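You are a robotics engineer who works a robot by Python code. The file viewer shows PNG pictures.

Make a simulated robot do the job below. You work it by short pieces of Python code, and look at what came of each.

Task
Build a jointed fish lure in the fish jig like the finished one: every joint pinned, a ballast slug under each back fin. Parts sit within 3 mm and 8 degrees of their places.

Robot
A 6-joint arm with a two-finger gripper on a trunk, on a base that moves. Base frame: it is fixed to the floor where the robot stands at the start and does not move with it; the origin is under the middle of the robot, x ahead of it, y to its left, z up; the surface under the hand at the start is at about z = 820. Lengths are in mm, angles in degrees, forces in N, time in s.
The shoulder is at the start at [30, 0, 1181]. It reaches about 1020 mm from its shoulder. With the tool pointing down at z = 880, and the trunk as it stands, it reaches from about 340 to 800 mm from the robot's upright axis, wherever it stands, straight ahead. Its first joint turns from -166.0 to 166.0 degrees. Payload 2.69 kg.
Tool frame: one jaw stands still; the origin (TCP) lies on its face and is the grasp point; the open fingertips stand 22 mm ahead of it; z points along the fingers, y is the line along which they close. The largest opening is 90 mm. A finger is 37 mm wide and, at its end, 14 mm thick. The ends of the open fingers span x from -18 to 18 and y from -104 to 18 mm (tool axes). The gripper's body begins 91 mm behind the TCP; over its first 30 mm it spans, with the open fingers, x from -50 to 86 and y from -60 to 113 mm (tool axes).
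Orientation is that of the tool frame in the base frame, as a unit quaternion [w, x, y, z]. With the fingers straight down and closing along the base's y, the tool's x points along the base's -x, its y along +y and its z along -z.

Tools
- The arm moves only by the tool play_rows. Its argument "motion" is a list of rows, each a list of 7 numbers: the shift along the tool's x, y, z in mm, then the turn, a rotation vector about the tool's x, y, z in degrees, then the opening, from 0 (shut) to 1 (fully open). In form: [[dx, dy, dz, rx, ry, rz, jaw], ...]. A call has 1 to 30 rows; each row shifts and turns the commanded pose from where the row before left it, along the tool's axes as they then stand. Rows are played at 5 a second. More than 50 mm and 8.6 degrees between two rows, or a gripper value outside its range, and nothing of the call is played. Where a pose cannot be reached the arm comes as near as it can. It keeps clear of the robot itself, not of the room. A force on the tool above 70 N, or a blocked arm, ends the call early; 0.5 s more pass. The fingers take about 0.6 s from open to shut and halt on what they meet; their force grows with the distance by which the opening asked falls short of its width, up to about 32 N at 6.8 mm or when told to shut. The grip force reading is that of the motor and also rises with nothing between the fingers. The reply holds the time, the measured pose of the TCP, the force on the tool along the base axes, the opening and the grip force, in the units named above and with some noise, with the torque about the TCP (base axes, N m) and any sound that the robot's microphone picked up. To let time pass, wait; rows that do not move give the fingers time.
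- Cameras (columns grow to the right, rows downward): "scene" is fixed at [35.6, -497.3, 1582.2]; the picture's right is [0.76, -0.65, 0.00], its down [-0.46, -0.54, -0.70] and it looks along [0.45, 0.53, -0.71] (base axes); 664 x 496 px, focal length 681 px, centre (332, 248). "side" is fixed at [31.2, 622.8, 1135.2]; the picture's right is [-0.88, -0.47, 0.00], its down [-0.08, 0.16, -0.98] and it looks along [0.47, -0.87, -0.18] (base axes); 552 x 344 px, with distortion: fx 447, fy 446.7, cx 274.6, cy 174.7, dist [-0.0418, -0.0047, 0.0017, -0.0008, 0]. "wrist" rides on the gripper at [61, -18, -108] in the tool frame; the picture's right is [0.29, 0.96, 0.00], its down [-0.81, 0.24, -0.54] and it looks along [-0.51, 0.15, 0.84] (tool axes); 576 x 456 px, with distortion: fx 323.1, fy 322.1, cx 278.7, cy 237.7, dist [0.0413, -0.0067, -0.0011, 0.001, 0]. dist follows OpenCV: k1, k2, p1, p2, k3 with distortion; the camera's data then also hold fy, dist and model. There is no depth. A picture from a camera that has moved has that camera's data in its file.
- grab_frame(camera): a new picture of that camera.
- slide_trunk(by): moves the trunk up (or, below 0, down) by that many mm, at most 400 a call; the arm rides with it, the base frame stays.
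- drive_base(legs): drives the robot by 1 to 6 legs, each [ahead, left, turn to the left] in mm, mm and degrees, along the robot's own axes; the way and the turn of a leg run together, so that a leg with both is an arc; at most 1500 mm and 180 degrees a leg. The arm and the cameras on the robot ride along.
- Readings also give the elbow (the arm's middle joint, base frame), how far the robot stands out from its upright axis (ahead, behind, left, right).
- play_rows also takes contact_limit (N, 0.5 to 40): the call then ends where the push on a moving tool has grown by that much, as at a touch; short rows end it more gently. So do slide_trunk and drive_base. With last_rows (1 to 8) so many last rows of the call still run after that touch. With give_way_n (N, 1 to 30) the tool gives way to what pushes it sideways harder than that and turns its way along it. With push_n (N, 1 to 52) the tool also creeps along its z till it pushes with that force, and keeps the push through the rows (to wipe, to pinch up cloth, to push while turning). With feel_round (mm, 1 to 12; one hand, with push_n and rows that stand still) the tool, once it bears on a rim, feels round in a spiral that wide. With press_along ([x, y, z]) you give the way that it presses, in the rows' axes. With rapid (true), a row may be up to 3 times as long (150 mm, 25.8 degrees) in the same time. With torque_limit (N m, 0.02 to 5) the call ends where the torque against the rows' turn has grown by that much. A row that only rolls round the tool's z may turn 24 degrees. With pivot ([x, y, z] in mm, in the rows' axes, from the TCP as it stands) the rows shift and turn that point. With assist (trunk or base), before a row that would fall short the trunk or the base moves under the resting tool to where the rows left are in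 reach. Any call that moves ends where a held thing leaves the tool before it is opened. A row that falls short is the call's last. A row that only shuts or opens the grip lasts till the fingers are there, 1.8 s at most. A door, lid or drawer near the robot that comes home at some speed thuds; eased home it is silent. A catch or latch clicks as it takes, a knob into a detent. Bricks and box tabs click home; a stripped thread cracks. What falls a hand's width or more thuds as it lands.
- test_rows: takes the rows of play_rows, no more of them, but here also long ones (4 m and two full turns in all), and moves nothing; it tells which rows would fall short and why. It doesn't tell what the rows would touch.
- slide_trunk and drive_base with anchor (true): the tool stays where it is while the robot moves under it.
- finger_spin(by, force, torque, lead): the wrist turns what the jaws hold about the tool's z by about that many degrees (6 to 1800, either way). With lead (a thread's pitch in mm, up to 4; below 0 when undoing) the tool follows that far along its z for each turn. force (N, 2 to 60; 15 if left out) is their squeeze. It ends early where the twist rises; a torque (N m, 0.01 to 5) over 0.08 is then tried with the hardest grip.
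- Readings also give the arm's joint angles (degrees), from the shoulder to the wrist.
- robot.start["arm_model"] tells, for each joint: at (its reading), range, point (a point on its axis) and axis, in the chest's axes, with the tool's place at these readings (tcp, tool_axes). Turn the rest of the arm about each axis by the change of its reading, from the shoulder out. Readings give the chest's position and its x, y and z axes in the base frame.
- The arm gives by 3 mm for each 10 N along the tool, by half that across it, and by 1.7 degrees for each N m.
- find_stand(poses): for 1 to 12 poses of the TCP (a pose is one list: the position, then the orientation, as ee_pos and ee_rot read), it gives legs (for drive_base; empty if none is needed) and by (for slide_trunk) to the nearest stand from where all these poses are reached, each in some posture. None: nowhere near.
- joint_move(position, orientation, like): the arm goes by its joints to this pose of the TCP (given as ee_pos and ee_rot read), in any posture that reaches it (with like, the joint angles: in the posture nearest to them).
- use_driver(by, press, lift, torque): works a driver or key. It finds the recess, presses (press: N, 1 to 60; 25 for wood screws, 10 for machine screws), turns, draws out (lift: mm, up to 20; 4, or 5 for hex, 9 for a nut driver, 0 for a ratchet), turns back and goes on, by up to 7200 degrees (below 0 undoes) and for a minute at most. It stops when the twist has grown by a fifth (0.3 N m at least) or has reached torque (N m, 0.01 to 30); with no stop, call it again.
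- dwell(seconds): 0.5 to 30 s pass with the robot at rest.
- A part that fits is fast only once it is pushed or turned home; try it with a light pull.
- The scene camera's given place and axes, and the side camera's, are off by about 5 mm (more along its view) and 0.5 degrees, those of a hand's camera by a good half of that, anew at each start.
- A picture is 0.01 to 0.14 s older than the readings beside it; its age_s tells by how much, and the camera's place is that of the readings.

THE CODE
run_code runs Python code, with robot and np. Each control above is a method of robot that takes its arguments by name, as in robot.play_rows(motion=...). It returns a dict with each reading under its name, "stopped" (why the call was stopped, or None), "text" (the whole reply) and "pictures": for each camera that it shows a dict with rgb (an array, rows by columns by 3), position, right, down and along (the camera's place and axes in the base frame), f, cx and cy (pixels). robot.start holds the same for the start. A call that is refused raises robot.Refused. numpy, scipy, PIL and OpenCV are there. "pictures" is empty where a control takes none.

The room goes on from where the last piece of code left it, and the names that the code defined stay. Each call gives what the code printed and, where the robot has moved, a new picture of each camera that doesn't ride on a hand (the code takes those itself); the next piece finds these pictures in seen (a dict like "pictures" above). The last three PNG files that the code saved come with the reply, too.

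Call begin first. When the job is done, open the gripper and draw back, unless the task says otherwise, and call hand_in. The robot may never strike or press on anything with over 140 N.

Request:
begin()

```text
The code runs in /workdir/runs/start0.
time_s: 0.0
ee_pos: [426.9, -10.8, 1128.2]
ee_rot: [-0.001, 0.001, 1.0, 0.0]
contact_force: [0.6, 1.4, -0.5]
wrist_torque: [0.01, 0.01, -0.01]
gripper_width: 90.2
grip_force: 0.0
joint angles: [1.6, 6.2, 0.0, 124.2, 0.0, 49.5, -1.6]
elbow: [112.1, -0.7, 1583.0]
trunk travel left (down, up): [-250.0, 290.0]
robot x, y, heading: [-3.1, 3.7, 0.2]
stands out: [489.0, 270.0, 270.0, 270.0]
chest position: [1.8, -0.9, 1179.7]
chest axes: [[1.0, 0.0, -0.002], [0.0, 1.0, 0.0001], [0.002, -0.0001, 1.0]]
at 0 s; pictures: scene, side
```

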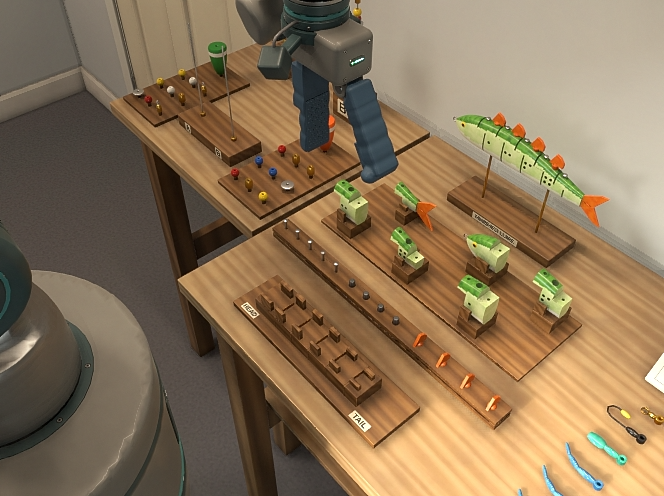

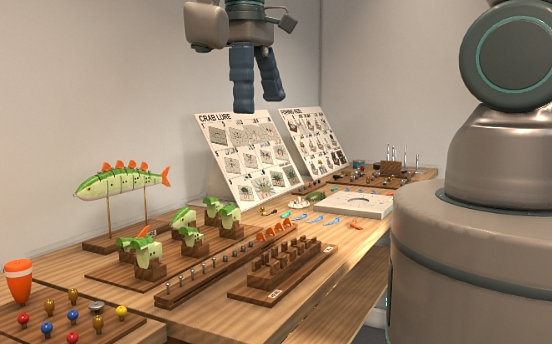

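```python
import numpy as np, cv2
from PIL import Image
print(robot.start.keys())
print(robot.start['arm_model'])
r=robot.grab_frame(camera='wrist')
print(r.keys()); print(r['text'])
p=r['pictures']['wrist']
print({k:v for k,v in p.items() if k!='rgb'})
def save(img,name,s=2,crop=None):
    if crop: img=img[crop[1]:crop[3],crop[0]:crop[2]]
    im=cv2.resize(img,None,fx=s,fy=s,interpolation=cv2.INTER_CUBIC)
    Image.fromarray(im).save(name)
save(p['rgb'],'w.png',2)
sc=robot.start['pictures']['scene']
save(sc['rgb'],'s.png',3,(220,90,630,460))
save(robot.start['pictures']['side']['rgb'],'d.png',4,(50,140,350,330))
```

```text
dict_keys(['stopped', 'text', 'time_s', 'ee_pos', 'ee_rot', 'contact_force', 'wrist_torque', 'gripper_width', 'grip_force', 'joint angles', 'elbow', 'trunk travel left (down, up)', 'robot x, y, heading', 'stands out', 'chest position', 'chest axes', 'pictures', 'arm_model'])
{'at': [1.61, 6.22, 0.0, 124.19, -0.01, 49.53, -1.6], 'range': [[-164.0, 164.0], [-84.0, 118.0], [0.0, 0.0], [2.0, 147.0], [-164.0, 164.0], [-115.0, 115.0], [-172.0, 172.0]], 'point': [[28.0, 0.1, -172.4], [27.6, 0.1, 0.7], [40.5, -0.3, 121.7], [110.0, -2.2, 399.8], [226.9, -5.5, 352.5], [421.1, -11.0, 187.8], [421.3, -11.0, 117.8]], 'axis': [[0.002, -0.0001, -1.0], [0.0281, 0.9996, 0.0], [0.0, 0.0, 0.0], [0.0281, 0.9996, 0.0], [0.7624, -0.0214, -0.6467], [0.028, 0.9996, -0.0001], [0.0031, -0.0002, -1.0]], 'slides': [False, False, False, False, False, False, False], 'tcp': [421.8, -11.0, -50.2], 'tool_axes': [[-1.0, 0.0, -0.0031], [0.0, 1.0, -0.0002], [0.0031, -0.0002, -1.0]]}
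dict_keys(['stopped', 'text', 'taken', 'pictures'])
taken
{'position': array([ 366. ,  -29.8, 1235. ]), 'right': array([-2.893e-01,  9.572e-01, -4.000e-04]), 'down': array([0.8079, 0.2443, 0.5363]), 'along': array([ 0.5135,  0.1548, -0.844 ]), 'f': 323.1, 'cx': 278.7, 'cy': 237.7, 'fy': 322.1, 'dist': array([ 0.0413, -0.0067, -0.0011,  0.001 ,  0.    ]), 'model': 'radial', 'age_s': 0.039}
at 0 s; pictures: w.png, s.png, d.png
```

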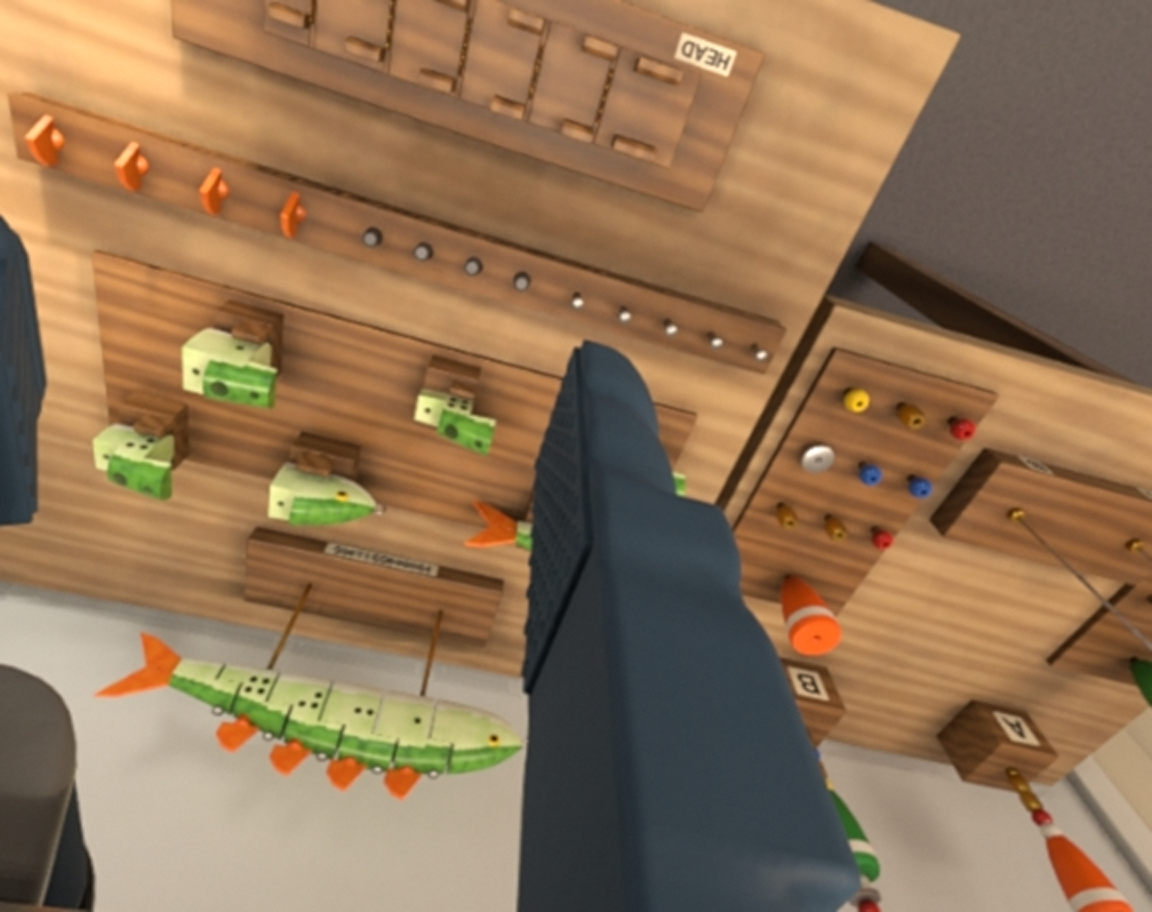

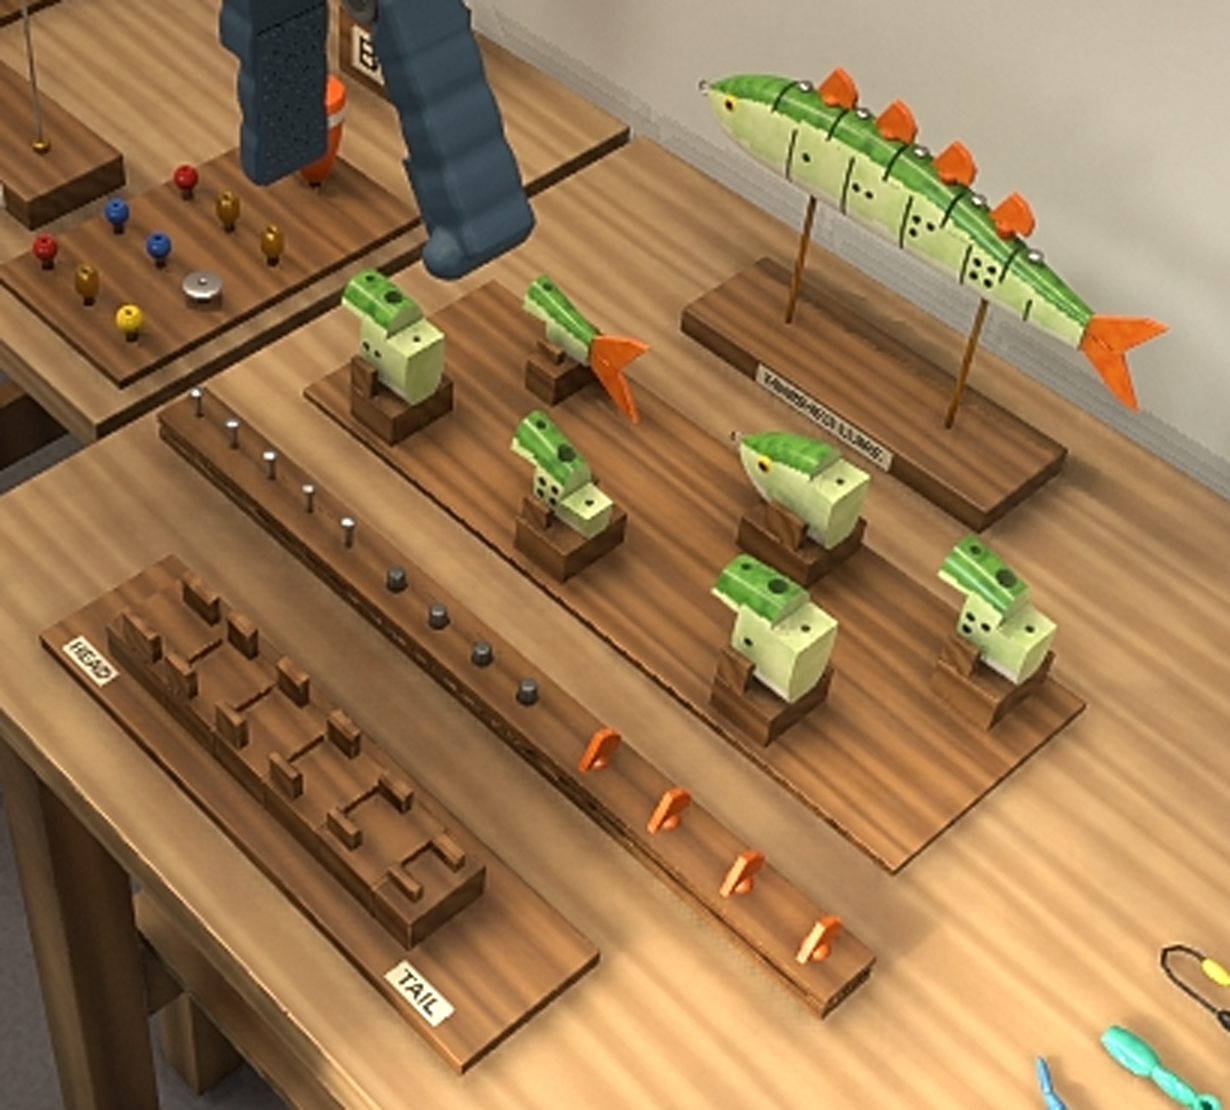

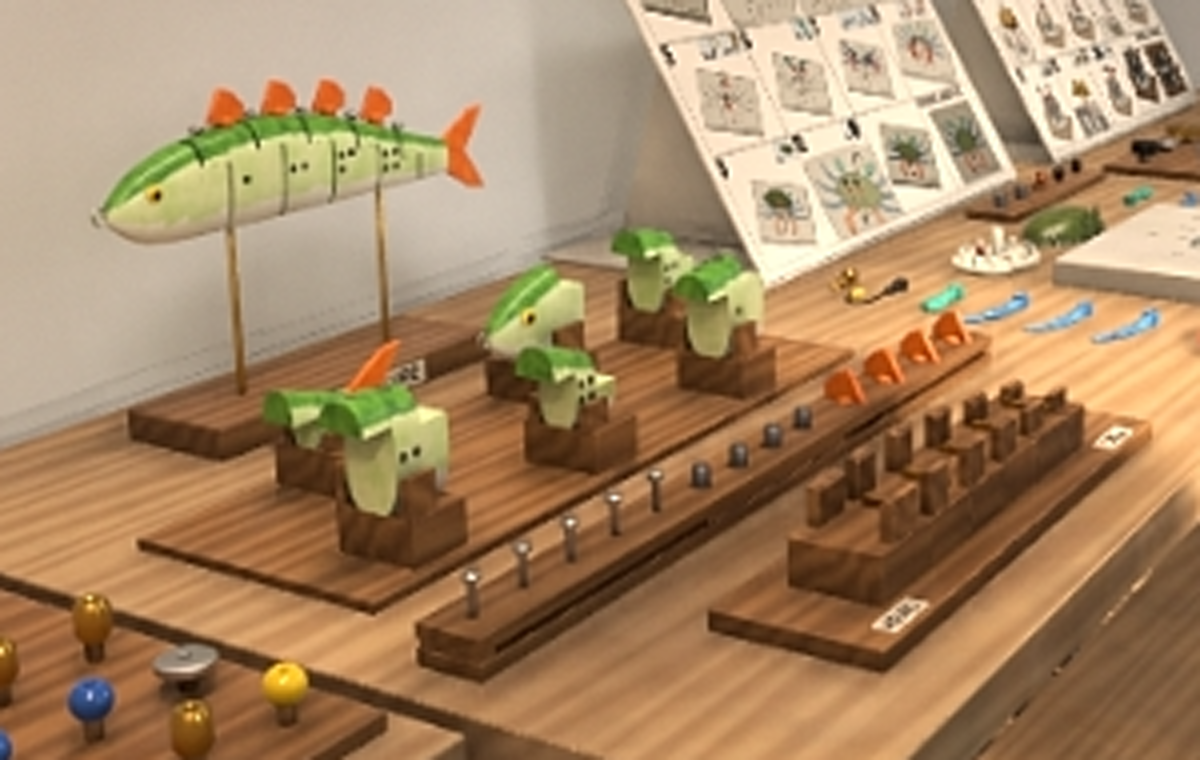

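```python
import time, os
from scipy.spatial.transform import Rotation as Rot
from scipy.optimize import least_squares
np.set_printoptions(precision=2,suppress=True,linewidth=160)
def q2R(q): return Rot.from_quat([q[1],q[2],q[3],q[0]]).as_matrix()
def R2q(R):
    x=Rot.from_matrix(R).as_quat(); return [x[3],x[0],x[1],x[2]]
def camK(c):
    K=np.array([[c['f'],0,c['cx']],[0,c.get('fy',c['f']),c['cy']],[0,0,1.]])
    d=np.array(c.get('dist',np.zeros(5)),float)
    return K,d
def camR(c):
    R=np.array([c['right'],c['down'],c['along']],float).T
    u,s,vt=np.linalg.svd(R); return u@vt
def ray(c,uv):
    K,d=camK(c)
    n=cv2.undistortPoints(np.array(uv,float).reshape(-1,1,2),K,d).reshape(2)
    v=camR(c)@np.array([n[0],n[1],1]); return np.array(c['position'],float),v/np.linalg.norm(v)
def onz(c,uv,z):
    o,v=ray(c,uv); return o+v*(z-o[2])/v[2]
def proj(c,P):
    P=np.array(P,float).reshape(-1,3)
    K,d=camK(c); X=(P-np.array(c['position']))@camR(c)
    uv,_=cv2.projectPoints(X,np.zeros(3),np.zeros(3),K,d); return uv.reshape(-1,2)
def tri(obs):
    A=np.zeros((3,3));b=np.zeros(3)
    for c,uv in obs:
        o,v=ray(c,uv);M=np.eye(3)-np.outer(v,v);A+=M;b+=M@o
    P=np.linalg.solve(A,b)
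    return P,[float(np.round(np.linalg.norm(proj(c,P)[0]-uv),1)) for c,uv in obs]
sc=robot.start['pictures']['scene']; sd=robot.start['pictures']['side']; w0=p
print({k:v for k,v in sc.items() if k!='rgb'})
S=lambda x,y:(220+(x+.5)/3-.5,90+(y+.5)/3-.5)
D=lambda x,y:(50+(x+.5)/4-.5,140+(y+.5)/4-.5)
W=lambda x,y:((x+.5)/2-.5,(y+.5)/2-.5)
for n,a,b,c in [('pin1',(197,395),(471,577),(760,353)),('pin5',(348,524),(656,476),(577,301)),('slug1',(396,572),(701,466),(521,282)),('slug4',(527,685),(803,410),(372,238)),('eyehead',(764,464),(529,318),(342,496))]:
    print(n,tri([(sc,S(*a)),(sd,D(*b)),(w0,W(*c))]))
print('jig corner',tri([(sc,S(175,555)),(sd,D(710,612)),(w0,W(700,208))]))
print('jig corner',tri([(sc,S(40,635)),(sd,D(882,652)),(w0,W(762,57))]))
print('jig corner',tri([(sc,S(598,955)),(w0,W(174,35))]))
print('fish eye',tri([(sc,S(728,104)),(sd,D(153,195)),(w0,W(494,739))]))
```

```text
{'position': array([  35.6, -497.3, 1582.2]), 'right': array([ 0.76, -0.65,  0.  ]), 'down': array([-0.46, -0.54, -0.7 ]), 'along': array([ 0.45,  0.53, -0.71]), 'f': 681.4, 'cx': 332.0, 'cy': 248.0, 'age_s': 0.043}
pin1 (array([477.81, 136.95, 852.97]), [2.6, 1.0, 2.7])
pin5 (array([478.32,  17.05, 853.6 ]), [2.2, 0.9, 2.1])
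slug1 (array([478.88, -17.57, 847.15]), [2.5, 1.1, 2.1])
slug4 (array([ 479.37, -106.78,  846.74]), [2.1, 0.9, 1.3])
eyehead (array([645.39, -97.79, 874.07]), [2.5, 0.8, 1.4])
jig corner (array([413.09,  73.17, 828.2 ]), [3.2, 1.7, 2.8])
jig corner (array([334.91,  73.87, 828.72]), [2.2, 1.3, 2.4])
jig corner (array([ 414.75, -219.33,  830.03]), [0.2, 0.3])
fish eye (array([760.24,  43.34, 955.5 ]), [2.9, 0.4, 2.8])
at 0 s; pictures: none, as the robot has not moved
```

```python
class St: pass
st=St(); st.last=robot.start; st.jaw=1.0
st.cp=np.array(robot.start['ee_pos'],float); st.cR=q2R(robot.start['ee_rot'])
RB=np.array([[0,-1,0],[-1,0,0],[0,0,-1.]]).T   # tool x=-y, y=-x
RA=np.array([[0,1,0],[1,0,0],[0,0,-1.]]).T
R0=np.array([[-1,0,0],[0,1,0],[0,0,-1.]]).T
def Rz(a): return Rot.from_euler('z',a,degrees=True).as_matrix()
def Rx(a): return Rot.from_euler('x',a,degrees=True).as_matrix()
def Ry(a): return Rot.from_euler('y',a,degrees=True).as_matrix()
def pose(): return np.array(st.last['ee_pos'],float),q2R(st.last['ee_rot'])
def mkrows(p0,Ra,p1,Rb,jaw,step=30,astep=8,n=None):
    rv=Rot.from_matrix(Ra.T@Rb).as_rotvec()
    if n is None: n=max(1,int(np.ceil(np.linalg.norm(p1-p0)/step)),int(np.ceil(np.degrees(np.linalg.norm(rv))/astep)))
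    rows=[];R=Ra.copy()
    for i in range(n):
        d=R.T@((p1-p0)/n); rows.append([*map(float,d),*map(float,np.degrees(rv/n)),float(jaw)])
        R=R@Rot.from_rotvec(rv/n).as_matrix()
    return rows
def rep(r,tag=''):
    p=np.array(r['ee_pos']);R=q2R(r['ee_rot'])
    e=np.degrees(Rot.from_matrix(R@st.cR.T).as_rotvec())
    print(tag,'t',r['time_s'],'p',p,'err',p-st.cp,'rerr',e,'F',r['contact_force'],'w',r['gripper_width'],'g',r['grip_force'],'stop',r['stopped'], r.get('sound',''))
def go(p=None,R=None,jaw=None,step=30,astep=8,hold=0,q=False,**kw):
    p=st.cp.copy() if p is None else np.array(p,float)
    R=st.cR.copy() if R is None else R
    jaw=st.jaw if jaw is None else jaw
    rows=mkrows(st.cp,st.cR,p,R,jaw,step,astep)+[[0,0,0,0,0,0,float(jaw)]]*hold
    st.jaw=jaw
    while rows:
        r=robot.play_rows(motion=rows[:30],**kw); rows=rows[30:]; st.last=r
        if r['stopped']: break
    st.cp=p;st.cR=R
    if not q or r['stopped']: rep(r)
    if r['stopped']:
        st.cp=np.array(r['ee_pos'],float)
    return r
r=go([430,-10,1128],RB)
print(r['text']); print(r.keys(), r['pictures'].keys())
```

```text
t 3.5 p [ 427.8   -9.3 1128.7] err [-2.2  0.7  0.7] rerr [ 0.    0.16 -0.08] F [0.9, 0.4, -0.2] w 90.2 g 0.1 stop None 
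time_s: 3.5
ee_pos: [427.8, -9.3, 1128.7]
ee_rot: [-0.001, -0.707, 0.708, 0.001]
contact_force: [0.9, 0.4, -0.2]
wrist_torque: [0.01, 0.01, 0.01]
gripper_width: 90.2
grip_force: 0.1
joint angles: [1.5, 6.3, 0.0, 123.9, 0.2, 49.6, -91.5]
elbow: [111.8, -2.0, 1579.0]
joints allow a turn about the tool's z of: [260.0, -80.0]
trunk travel left (down, up): [-250.0, 290.0]
robot x, y, heading: [-3.1, 3.7, 0.2]
stands out: [535.0, 270.0, 270.0, 270.0]
chest position: [1.6, -0.9, 1179.7]
chest axes: [[1.0, 0.0, -0.0019], [0.0, 1.0, 0.0], [0.0019, 0.0, 1.0]]
dict_keys(['stopped', 'text', 'time_s', 'ee_pos', 'ee_rot', 'contact_force', 'wrist_torque', 'gripper_width', 'grip_force', 'joint angles', 'elbow', "joints allow a turn about the tool's z of", 'trunk travel left (down, up)', 'robot x, y, heading', 'stands out', 'chest position', 'chest axes', 'pictures']) dict_keys([])
at 3 s; pictures: scene, side
```

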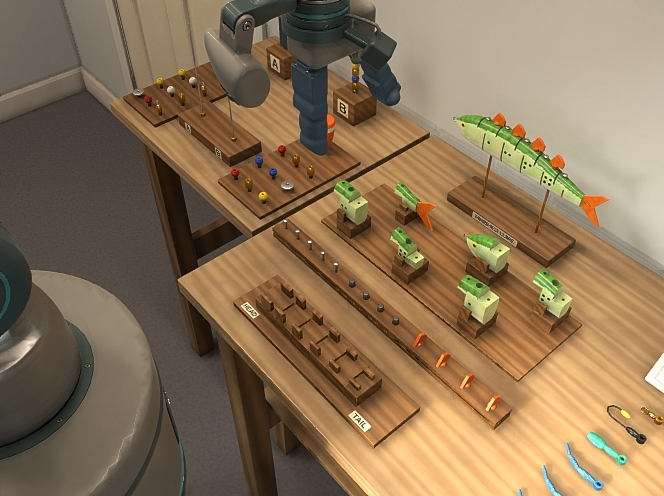

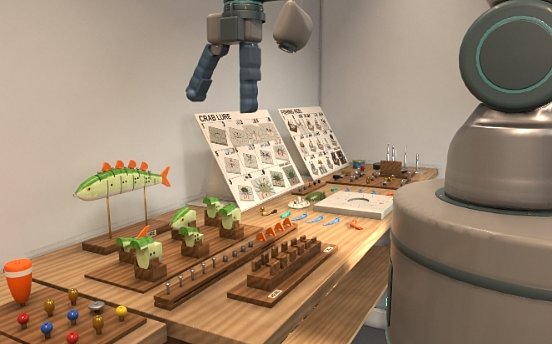

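```python
def grab(cam='wrist'):
    c=robot.grab_frame(camera=cam)['pictures'][cam]; return c
r=go([300,330,1150],Rz(42)@RB)
ims=[];gp=[]
for j in [0.5,0.35,0.2,0.1,0.0]:
    r=go(jaw=j,hold=4)
    c=grab('side'); cw=grab('wrist'); gp.append((j,r,c,cw))
    uv=proj(c,r['ee_pos'])[0]; print(uv)
    x0=int(uv[0]-110);y0=max(0,int(uv[1]-130))
    im=cv2.resize(c['rgb'][y0:y0+180,x0:x0+160],None,fx=3,fy=3,interpolation=cv2.INTER_CUBIC)
    cv2.drawMarker(im,(int((uv[0]-x0+.5)*3),int((uv[1]-y0+.5)*3)),(255,0,0),cv2.MARKER_CROSS,12)
    ims.append(im)
Image.fromarray(np.vstack([np.hstack(ims[:3]),np.hstack(ims[3:]+[ims[0]*0])])).save('a.png')
Image.fromarray(np.vstack([np.hstack([g[3]['rgb'] for g in gp[:3]]),np.hstack([g[3]['rgb'] for g in gp[3:]]+[gp[0][3]['rgb']*0])])).save('b.png')
```

```text
t 7.1 p [ 296.3  328.7 1152.1] err [-3.7 -1.3  2.1] rerr [0.15 0.06 0.1 ] F [0.3, -0.2, 0.6] w 90.2 g 0.1 stop None 
 t 9.1 p [ 296.6  328.5 1152.6] err [-3.4 -1.5  2.6] rerr [0.05 0.1  0.1 ] F [-0.2, -0.2, 0.2] w 45.1 g 0.0 stop None 
[162.82  74.24]
 t 10.5 p [ 295.6  328.3 1152.2] err [-4.4 -1.7  2.2] rerr [-0.06  0.15  0.1 ] F [0.9, 0.4, -0.6] w 31.4 g 0.2 stop None 
[163.9  74.7]
 t 11.9 p [ 295.5  327.9 1151.9] err [-4.5 -2.1  1.9] rerr [-0.16  0.2   0.1 ] F [-0.1, 0.4, 0.1] w 18.2 g 0.1 stop None 
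[164.33  75.08]
 t 13.3 p [ 297.1  329.7 1152.5] err [-2.9 -0.3  2.5] rerr [0.26 0.01 0.2 ] F [-0.8, 0.5, -0.8] w 9.0 g 0.1 stop None 
[161.39  74.33]
 t 15.1 p [ 296.9  327.5 1152.4] err [-3.1 -2.5  2.4] rerr [0.15 0.06 0.35] F [-0.8, 0.7, -0.3] w 0.0 g 25.4 stop None 
[163.37  74.54]
at 15 s; pictures: scene, side, a.png, b.png
```

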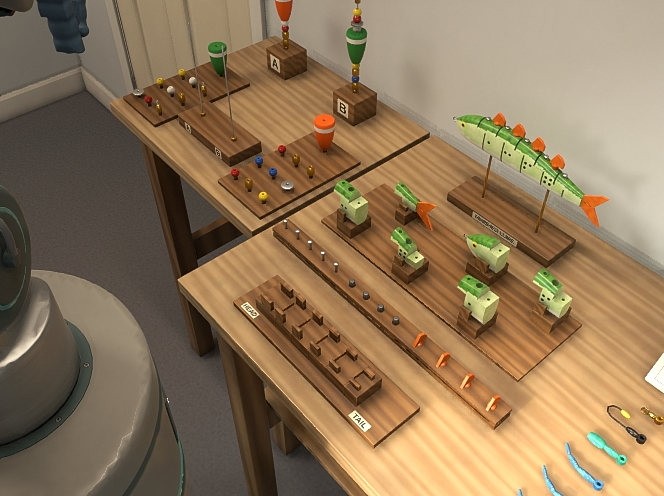

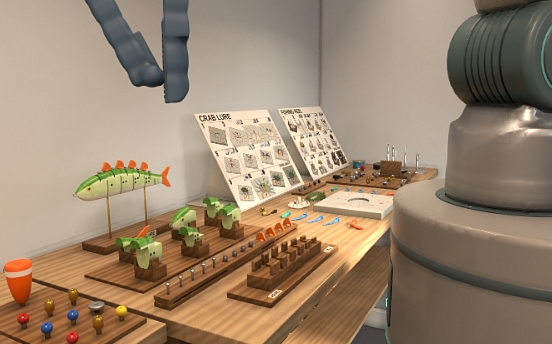

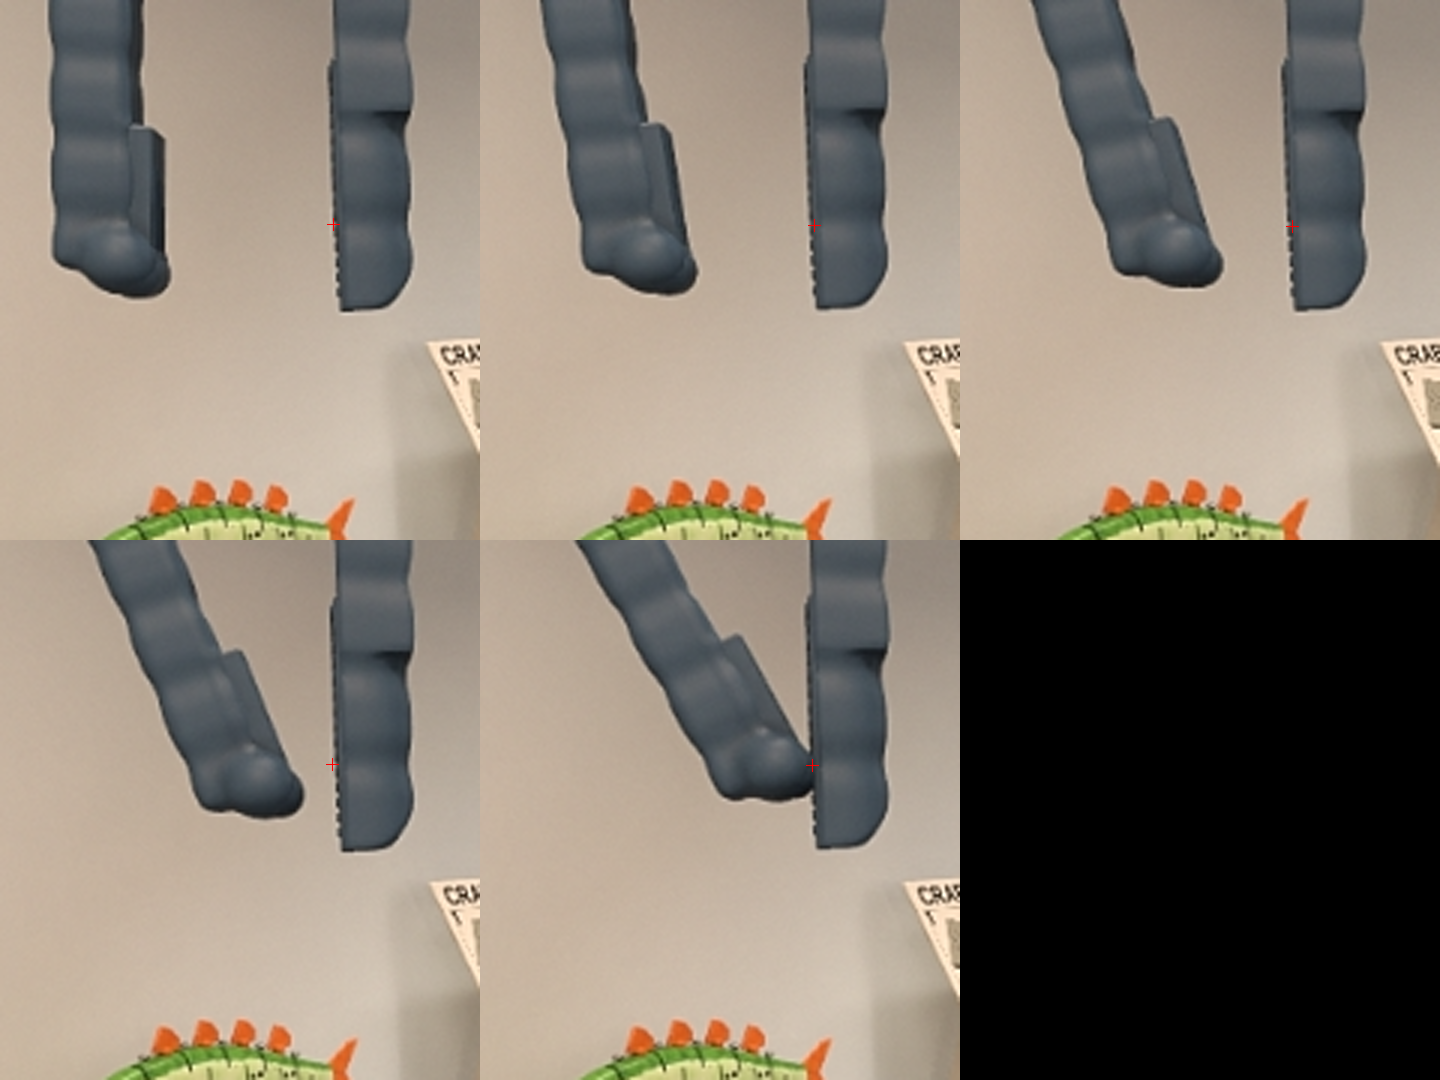

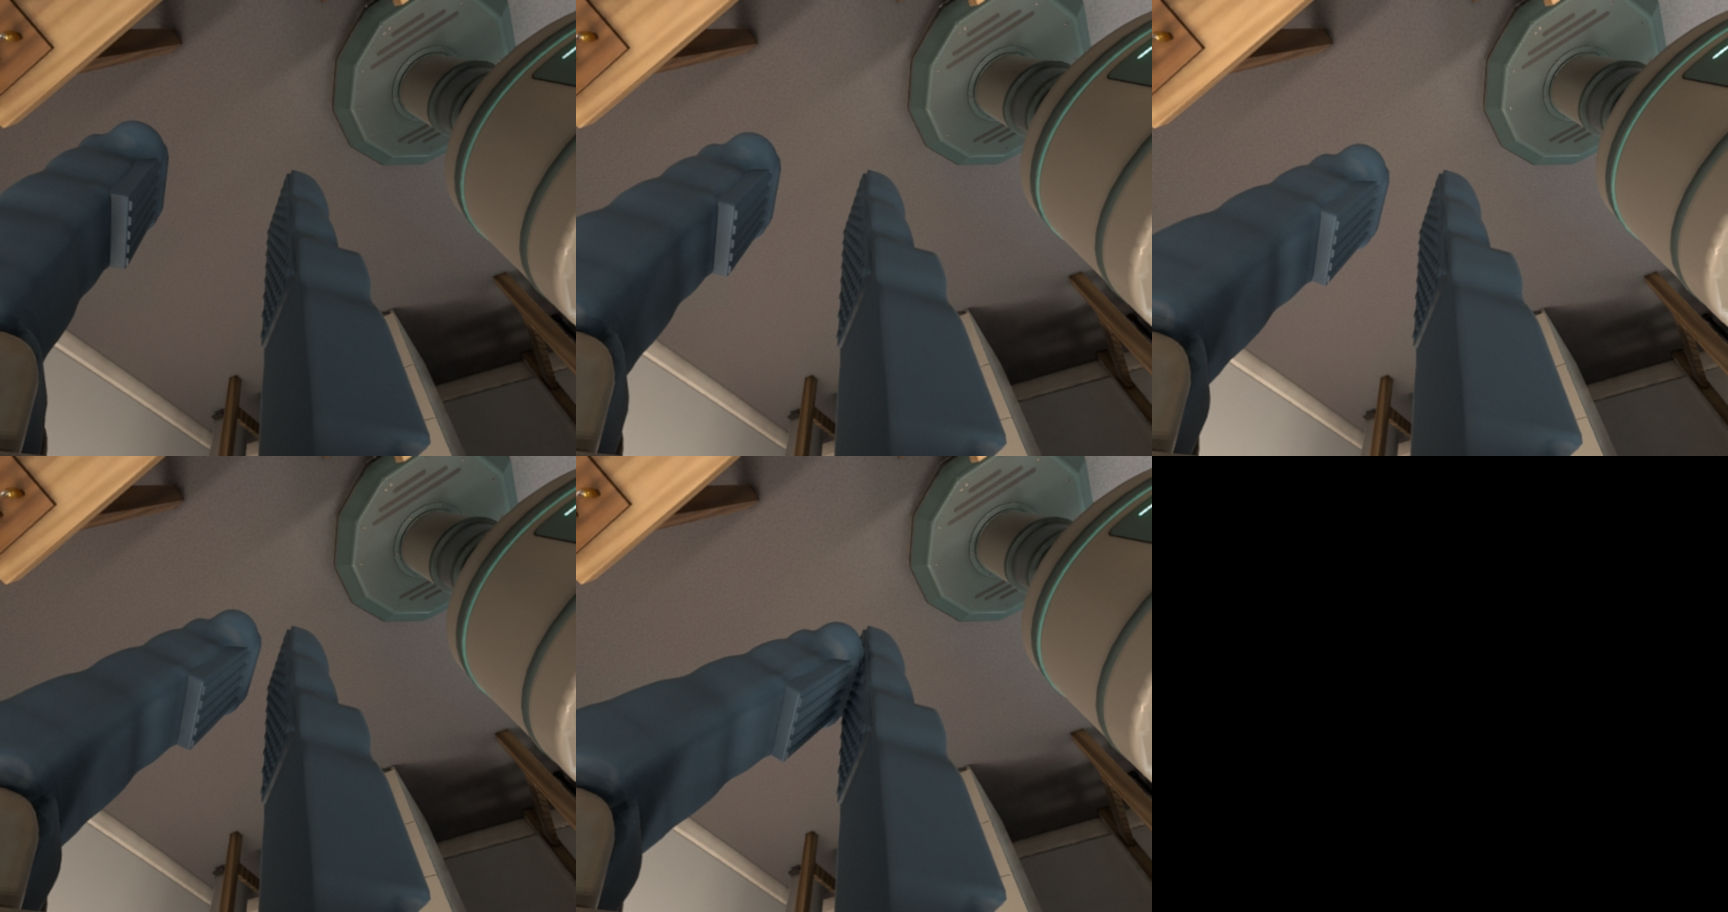

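```python
ims=[];gp2=[]
def sidecrop(r,s=4,box=(-70,-100,70,50)):
    c=grab('side')
    uv=proj(c,r['ee_pos'])[0]
    x0=int(uv[0]+box[0]);y0=int(uv[1]+box[1])
    img=cv2.copyMakeBorder(c['rgb'],200,200,200,200,cv2.BORDER_CONSTANT)
    im=cv2.resize(img[200+y0:200+y0+box[3]-box[1],200+x0:200+x0+box[2]-box[0]],None,fx=s,fy=s,interpolation=cv2.INTER_CUBIC)
    cv2.drawMarker(im,(int((uv[0]-x0+.5)*s),int((uv[1]-y0+.5)*s)),(255,0,0),cv2.MARKER_CROSS,12)
    return c,im
print(robot.test_rows(motion=mkrows(st.cp,st.cR,np.array([230,400,1125.]),Rz(132)@RB,0.1,n=1))['text'])
r=go([230,400,1125],Rz(42)@RB,jaw=0.1,hold=3)
for a in [42,87,132]:
    r=go(R=Rz(a)@RB,hold=2)
    c,im=sidecrop(r,3,(-90,-110,70,60)); ims.append(im); gp2.append((r,c))
r=go(R=Rz(0)@RB,hold=2); print(r['text'])
c,im=sidecrop(r,3,(-90,-110,70,60)); ims.append(im); gp2.append((r,c))
Image.fromarray(np.vstack([np.hstack(ims[:2]),np.hstack(ims[2:])])).save('a.png')
```

```text
every row is in reach
 t 16.8 p [ 227.5  401.4 1127.3] err [-2.5  1.4  2.3] rerr [-0.09 -0.21  0.1 ] F [0.5, -0.2, -1.0] w 10.0 g 0.2 stop None 
 t 17.5 p [ 227.6  401.4 1127.4] err [-2.4  1.4  2.4] rerr [ 0.06 -0.15  0.1 ] F [0.5, 0.0, -0.2] w 10.0 g 0.0 stop None 
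 t 19.2 p [ 227.8  400.3 1126. ] err [-2.2  0.3  1. ] rerr [0.   0.11 0.02] F [0.1, 0.7, -0.6] w 10.0 g 0.1 stop None 
 t 21.0 p [ 228.1  400.6 1125.9] err [-1.9  0.6  0.9] rerr [-0.32 -0.12  0.09] F [-0.4, 0.0, -0.3] w 10.0 g 0.1 stop None 
 t 25.1 p [ 227.4  400.8 1125.6] err [-2.6  0.8  0.6] rerr [-0.16  0.    0.  ] F [-0.5, -0.4, -0.3] w 10.0 g 0.1 stop None 
time_s: 25.1
ee_pos: [227.4, 400.8, 1125.6]
ee_rot: [0.001, 0.707, -0.707, 0.001]
contact_force: [-0.5, -0.4, -0.3]
mean force: [-0.24, 0.08, -0.24]
wrist_torque: [-0.01, -0.04, 0.0]
gripper_width: 10.0
grip_force: 0.1
joint angles: [-63.9, 12.6, 0.0, 116.2, -0.1, 51.3, -26.2]
elbow: [87.0, 116.3, 1570.3]
joints allow a turn about the tool's z of: [200.0, -140.0]
trunk travel left (down, up): [-250.0, 290.0]
robot x, y, heading: [-3.1, 3.7, 0.2]
stands out: [287.0, 270.0, 463.0, 270.0]
chest position: [2.1, 2.0, 1180.8]
chest axes: [[1.0, 0.0, -0.0013], [0.0, 1.0, -0.0018], [0.0013, 0.0018, 1.0]]
at 25 s; pictures: scene, side, a.png
```

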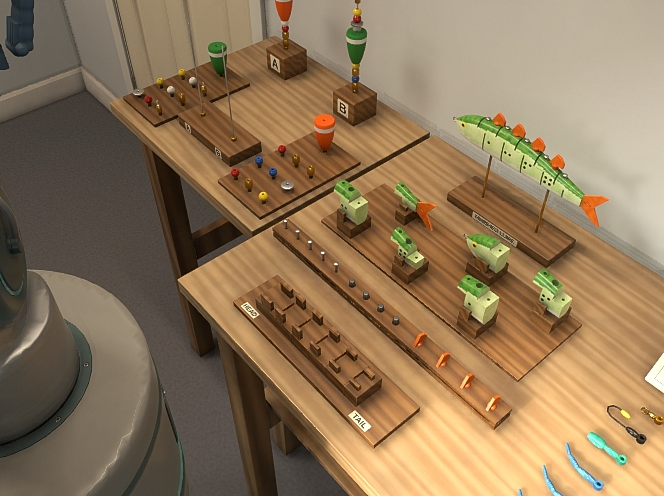

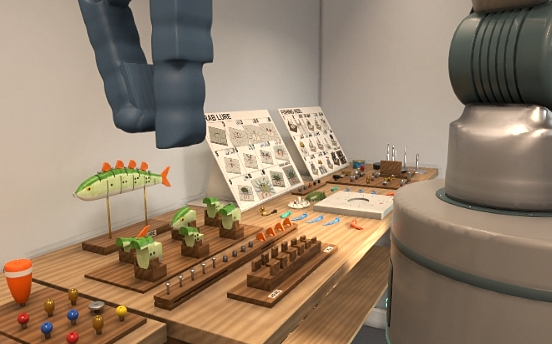

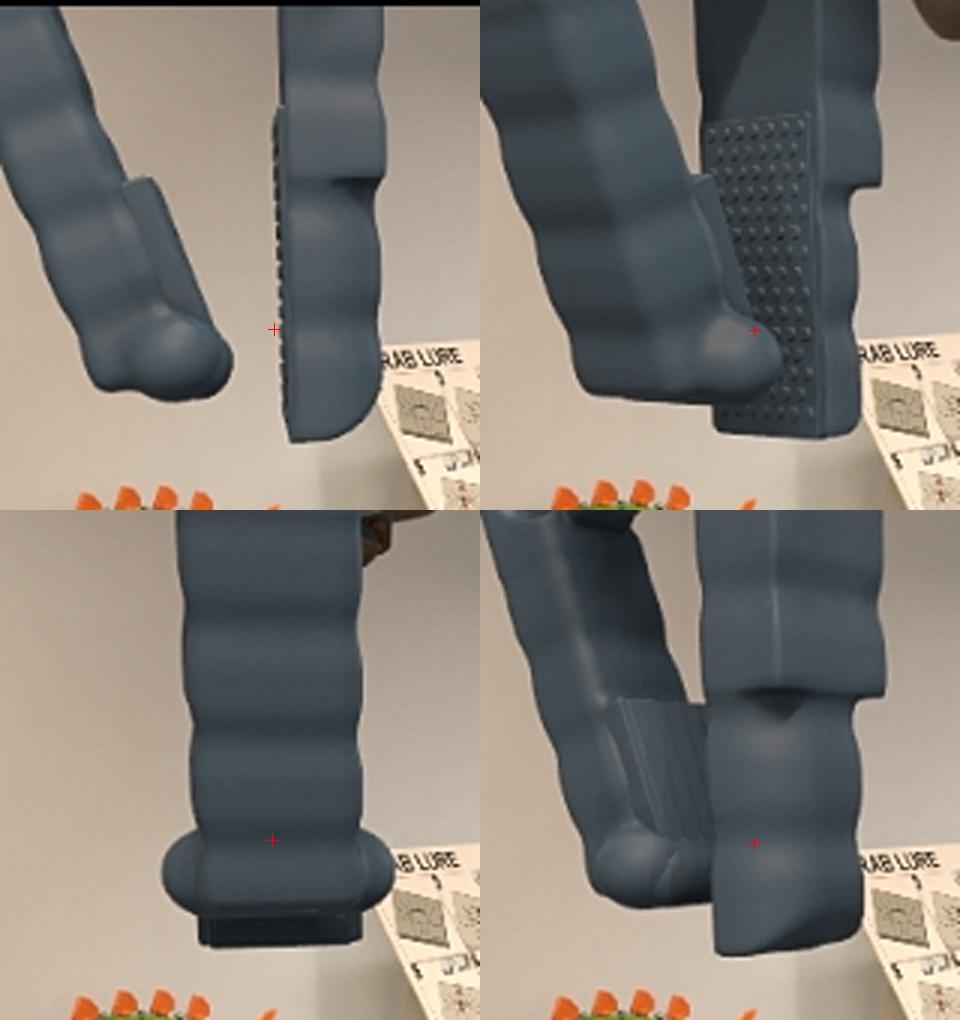

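```python
import pickle
CAMP=np.array([61,-18,-108.]); 
V={}
def shot(name=None,n=4):
    cs=[grab('wrist') for i in range(n)]
    c=dict(cs[0])
    c['rgb']=np.clip(np.mean([x['rgb'].astype(float) for x in cs],0)+.5,0,255).astype(np.uint8)
    for k in ['position','right','down','along']: c[k]=np.mean([x[k] for x in cs],0)
    c['psd']=np.std([x['position'] for x in cs],0)
    c['cp']=st.cp.copy(); c['cR']=st.cR.copy(); c['jaw']=st.jaw
    c['ee_pos']=np.array(st.last['ee_pos']); c['ee_rot']=st.last['ee_rot']
    if name: V[name]=c
    return c
def mont(ims,name,cols=2,s=1):
    ims=[cv2.resize(i,None,fx=s,fy=s,interpolation=cv2.INTER_CUBIC) if s!=1 else i for i in ims]
    h=max(i.shape[0] for i in ims);w=max(i.shape[1] for i in ims)
    ims=[cv2.copyMakeBorder(i,0,h-i.shape[0],0,w-i.shape[1],cv2.BORDER_CONSTANT) for i in ims]
    while len(ims)%cols: ims.append(ims[0]*0)
    Image.fromarray(np.vstack([np.hstack(ims[i:i+cols]) for i in range(0,len(ims),cols)])).save(name)
go([400,200,1125],RB,jaw=0.8)
go([380,30,1050])
for i,y in enumerate([20,-40,-100,-160]):
    go([350,y,930],hold=3); c=shot('j%d'%i); print(c['position'],c['psd'])
mont([V['j%d'%i]['rgb'] for i in range(4)],'a.png',2,1.5)
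```

```text
t 27.5 p [ 400.3  199.3 1126.3] err [ 0.3 -0.7  1.3] rerr [-0.24  0.08  0.24] F [0.3, -0.3, -0.2] w 72.0 g 0.0 stop None 
 t 29.8 p [ 378.6   27.  1051.9] err [-1.4 -3.   1.9] rerr [ 0.   -0.16  0.16] F [-0.6, -0.5, 0.8] w 72.0 g 0.1 stop None 
 t 31.5 p [348.6  19.3 931.6] err [-1.4 -0.7  1.6] rerr [ 0.   -0.16  0.16] F [0.4, 0.5, 0.6] w 72.0 g 0.0 stop None 
[ 366.7  -42.  1038.4] [0. 0. 0.]
 t 32.6 p [349.7 -40.  932.4] err [-0.3  0.   2.4] rerr [ 0.   -0.16  0.16] F [0.1, -0.3, -0.7] w 72.0 g 0.0 stop None 
[ 369.1 -100.4 1039.3] [0. 0. 0.]
 t 33.7 p [ 350.4 -101.   932.6] err [ 0.4 -1.   2.6] rerr [ 0.   -0.16  0.16] F [-0.1, -0.6, 0.5] w 72.0 g 0.0 stop None 
[ 369.7 -161.  1039.5] [0. 0. 0.]
 t 35.6 p [ 349.5 -160.4  931.7] err [-0.5 -0.4  1.7] rerr [ 0.   -0.16  0.16] F [-0.3, 0.5, -0.2] w 72.0 g 0.0 stop None 
[ 369.5 -222.1 1039.5] [0. 0. 0.]
at 36 s; pictures: scene, side, a.png
```

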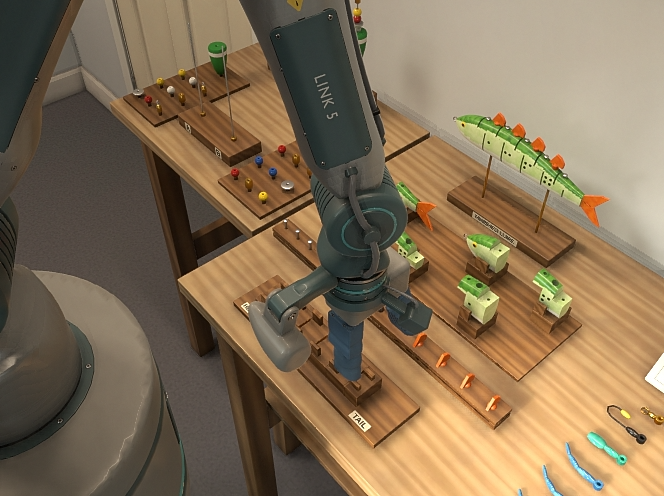

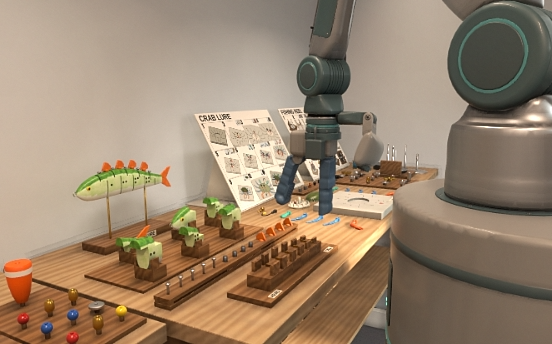

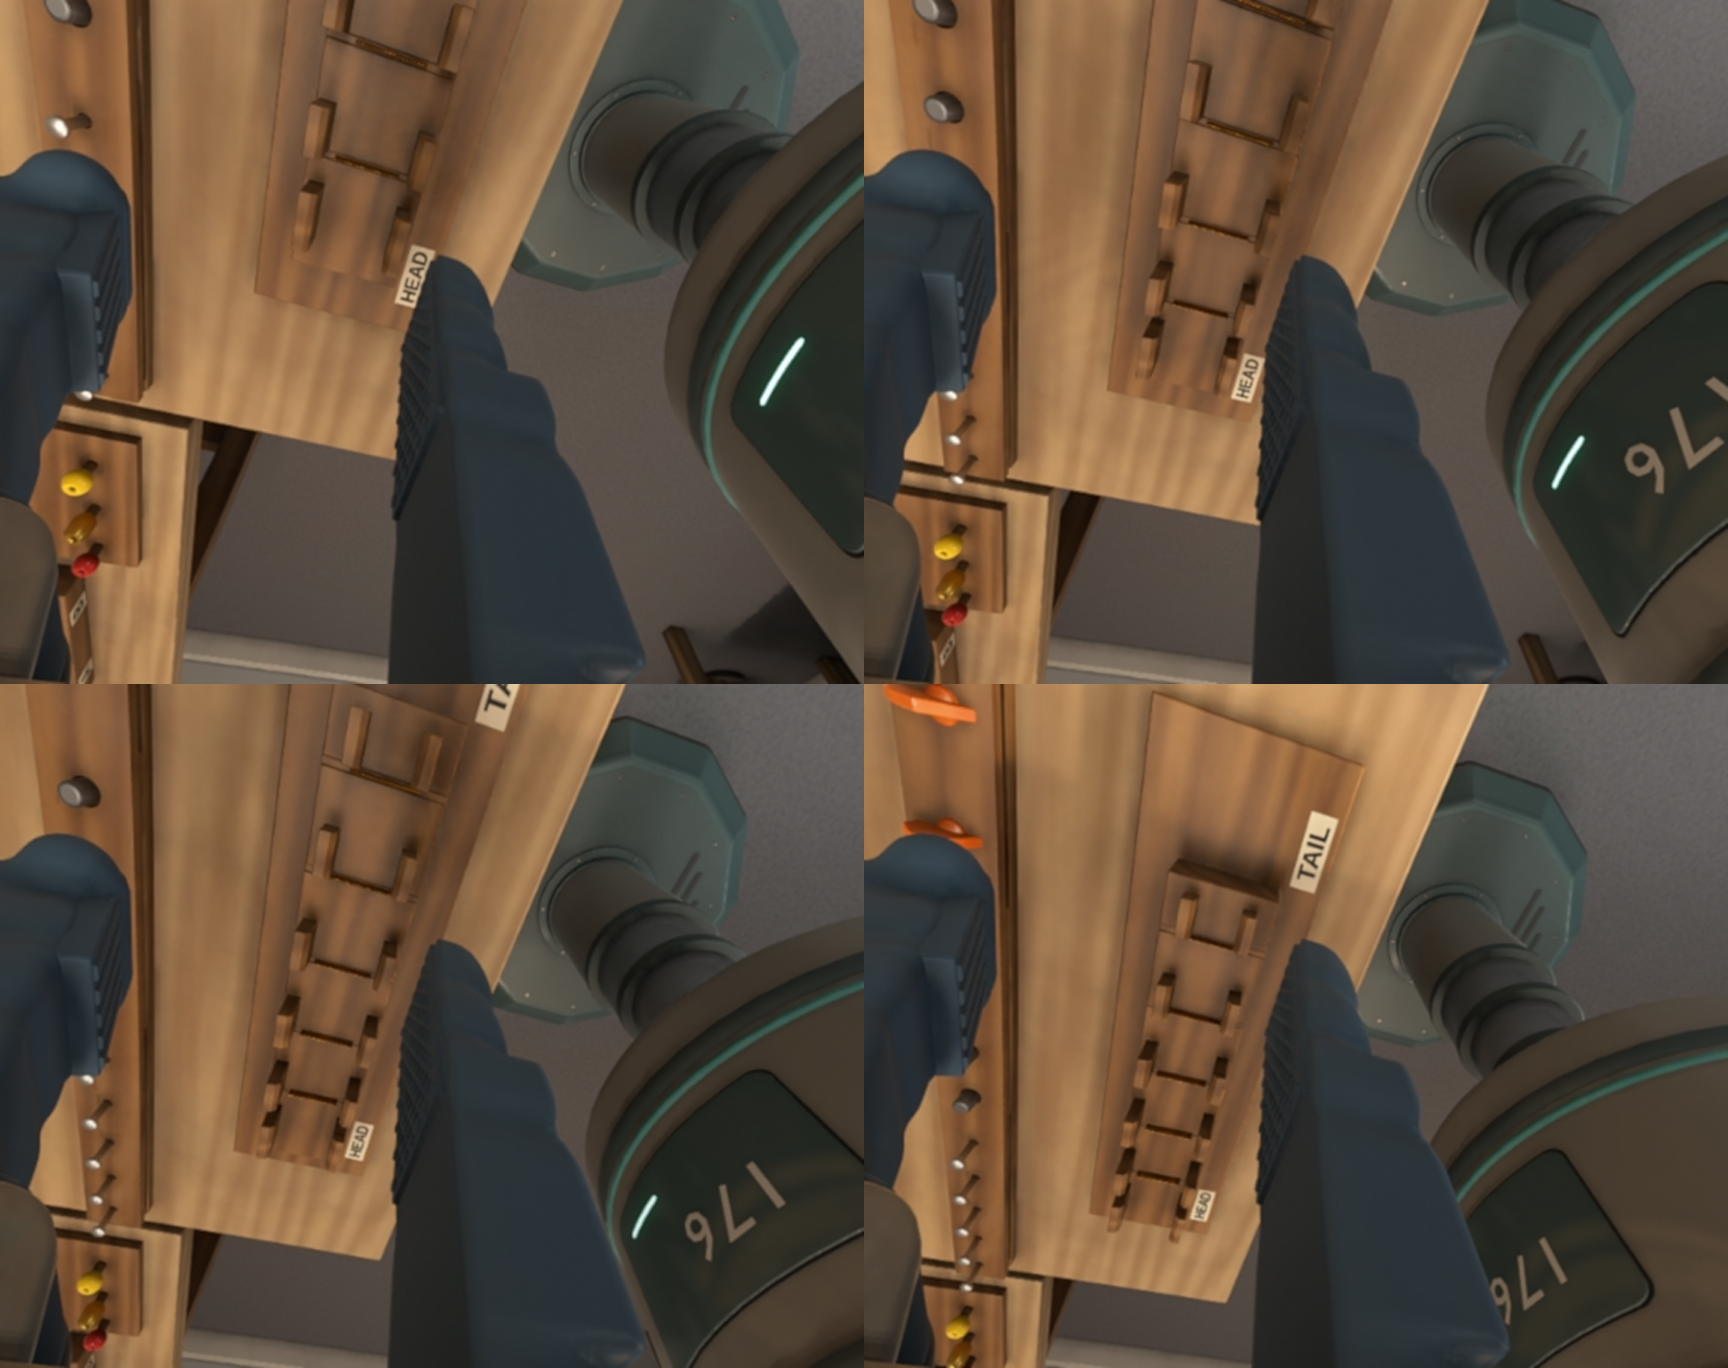

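```python
a=grab();b=grab();print(np.abs(a['rgb'].astype(int)-b['rgb']).mean())
go([455,-200,930],jaw=1.0)
for i,y in enumerate([-220,-160,-100,-40,20,80]):
    go([450,y,900],hold=3); c=shot('s%d'%i)
mont([V['s%d'%i]['rgb'] for i in range(6)],'a.png',3,1.1)
```

```text
0.932855141325536
 t 36.8 p [ 458.7 -200.7  932.3] err [ 3.7 -0.7  2.3] rerr [-0.08  0.08  0.16] F [0.1, -0.7, 0.2] w 89.7 g 0.1 stop None 
 t 38.0 p [ 452.4 -219.1  902. ] err [2.4 0.9 2. ] rerr [0.   0.   0.16] F [-0.1, 0.3, 0.3] w 89.7 g 0.0 stop None 
 t 39.1 p [ 450.7 -159.9  902.2] err [0.7 0.1 2.2] rerr [-0.08  0.08  0.16] F [-0.3, 0.3, -0.1] w 89.7 g 0.1 stop None 
 t 40.2 p [ 451.2 -100.6  903.7] err [ 1.2 -0.6  3.7] rerr [-0.08  0.08  0.16] F [0.3, -0.4, -0.6] w 89.7 g 0.1 stop None 
 t 41.3 p [450.2 -39.4 900.8] err [0.2 0.6 0.8] rerr [-0.08  0.08  0.16] F [0.2, -0.1, -0.1] w 89.7 g 0.1 stop None 
 t 43.0 p [449.4  20.  901.2] err [-0.6  0.   1.2] rerr [-0.08  0.08  0.16] F [0.1, -0.2, -0.2] w 89.7 g 0.1 stop None 
 t 44.1 p [449.9  81.3 901.2] err [-0.1  1.3  1.2] rerr [-0.16 -0.16  0.32] F [-0.2, -0.3, -0.1] w 89.7 g 0.1 stop None
at 44 s; pictures: scene, side, a.png
```

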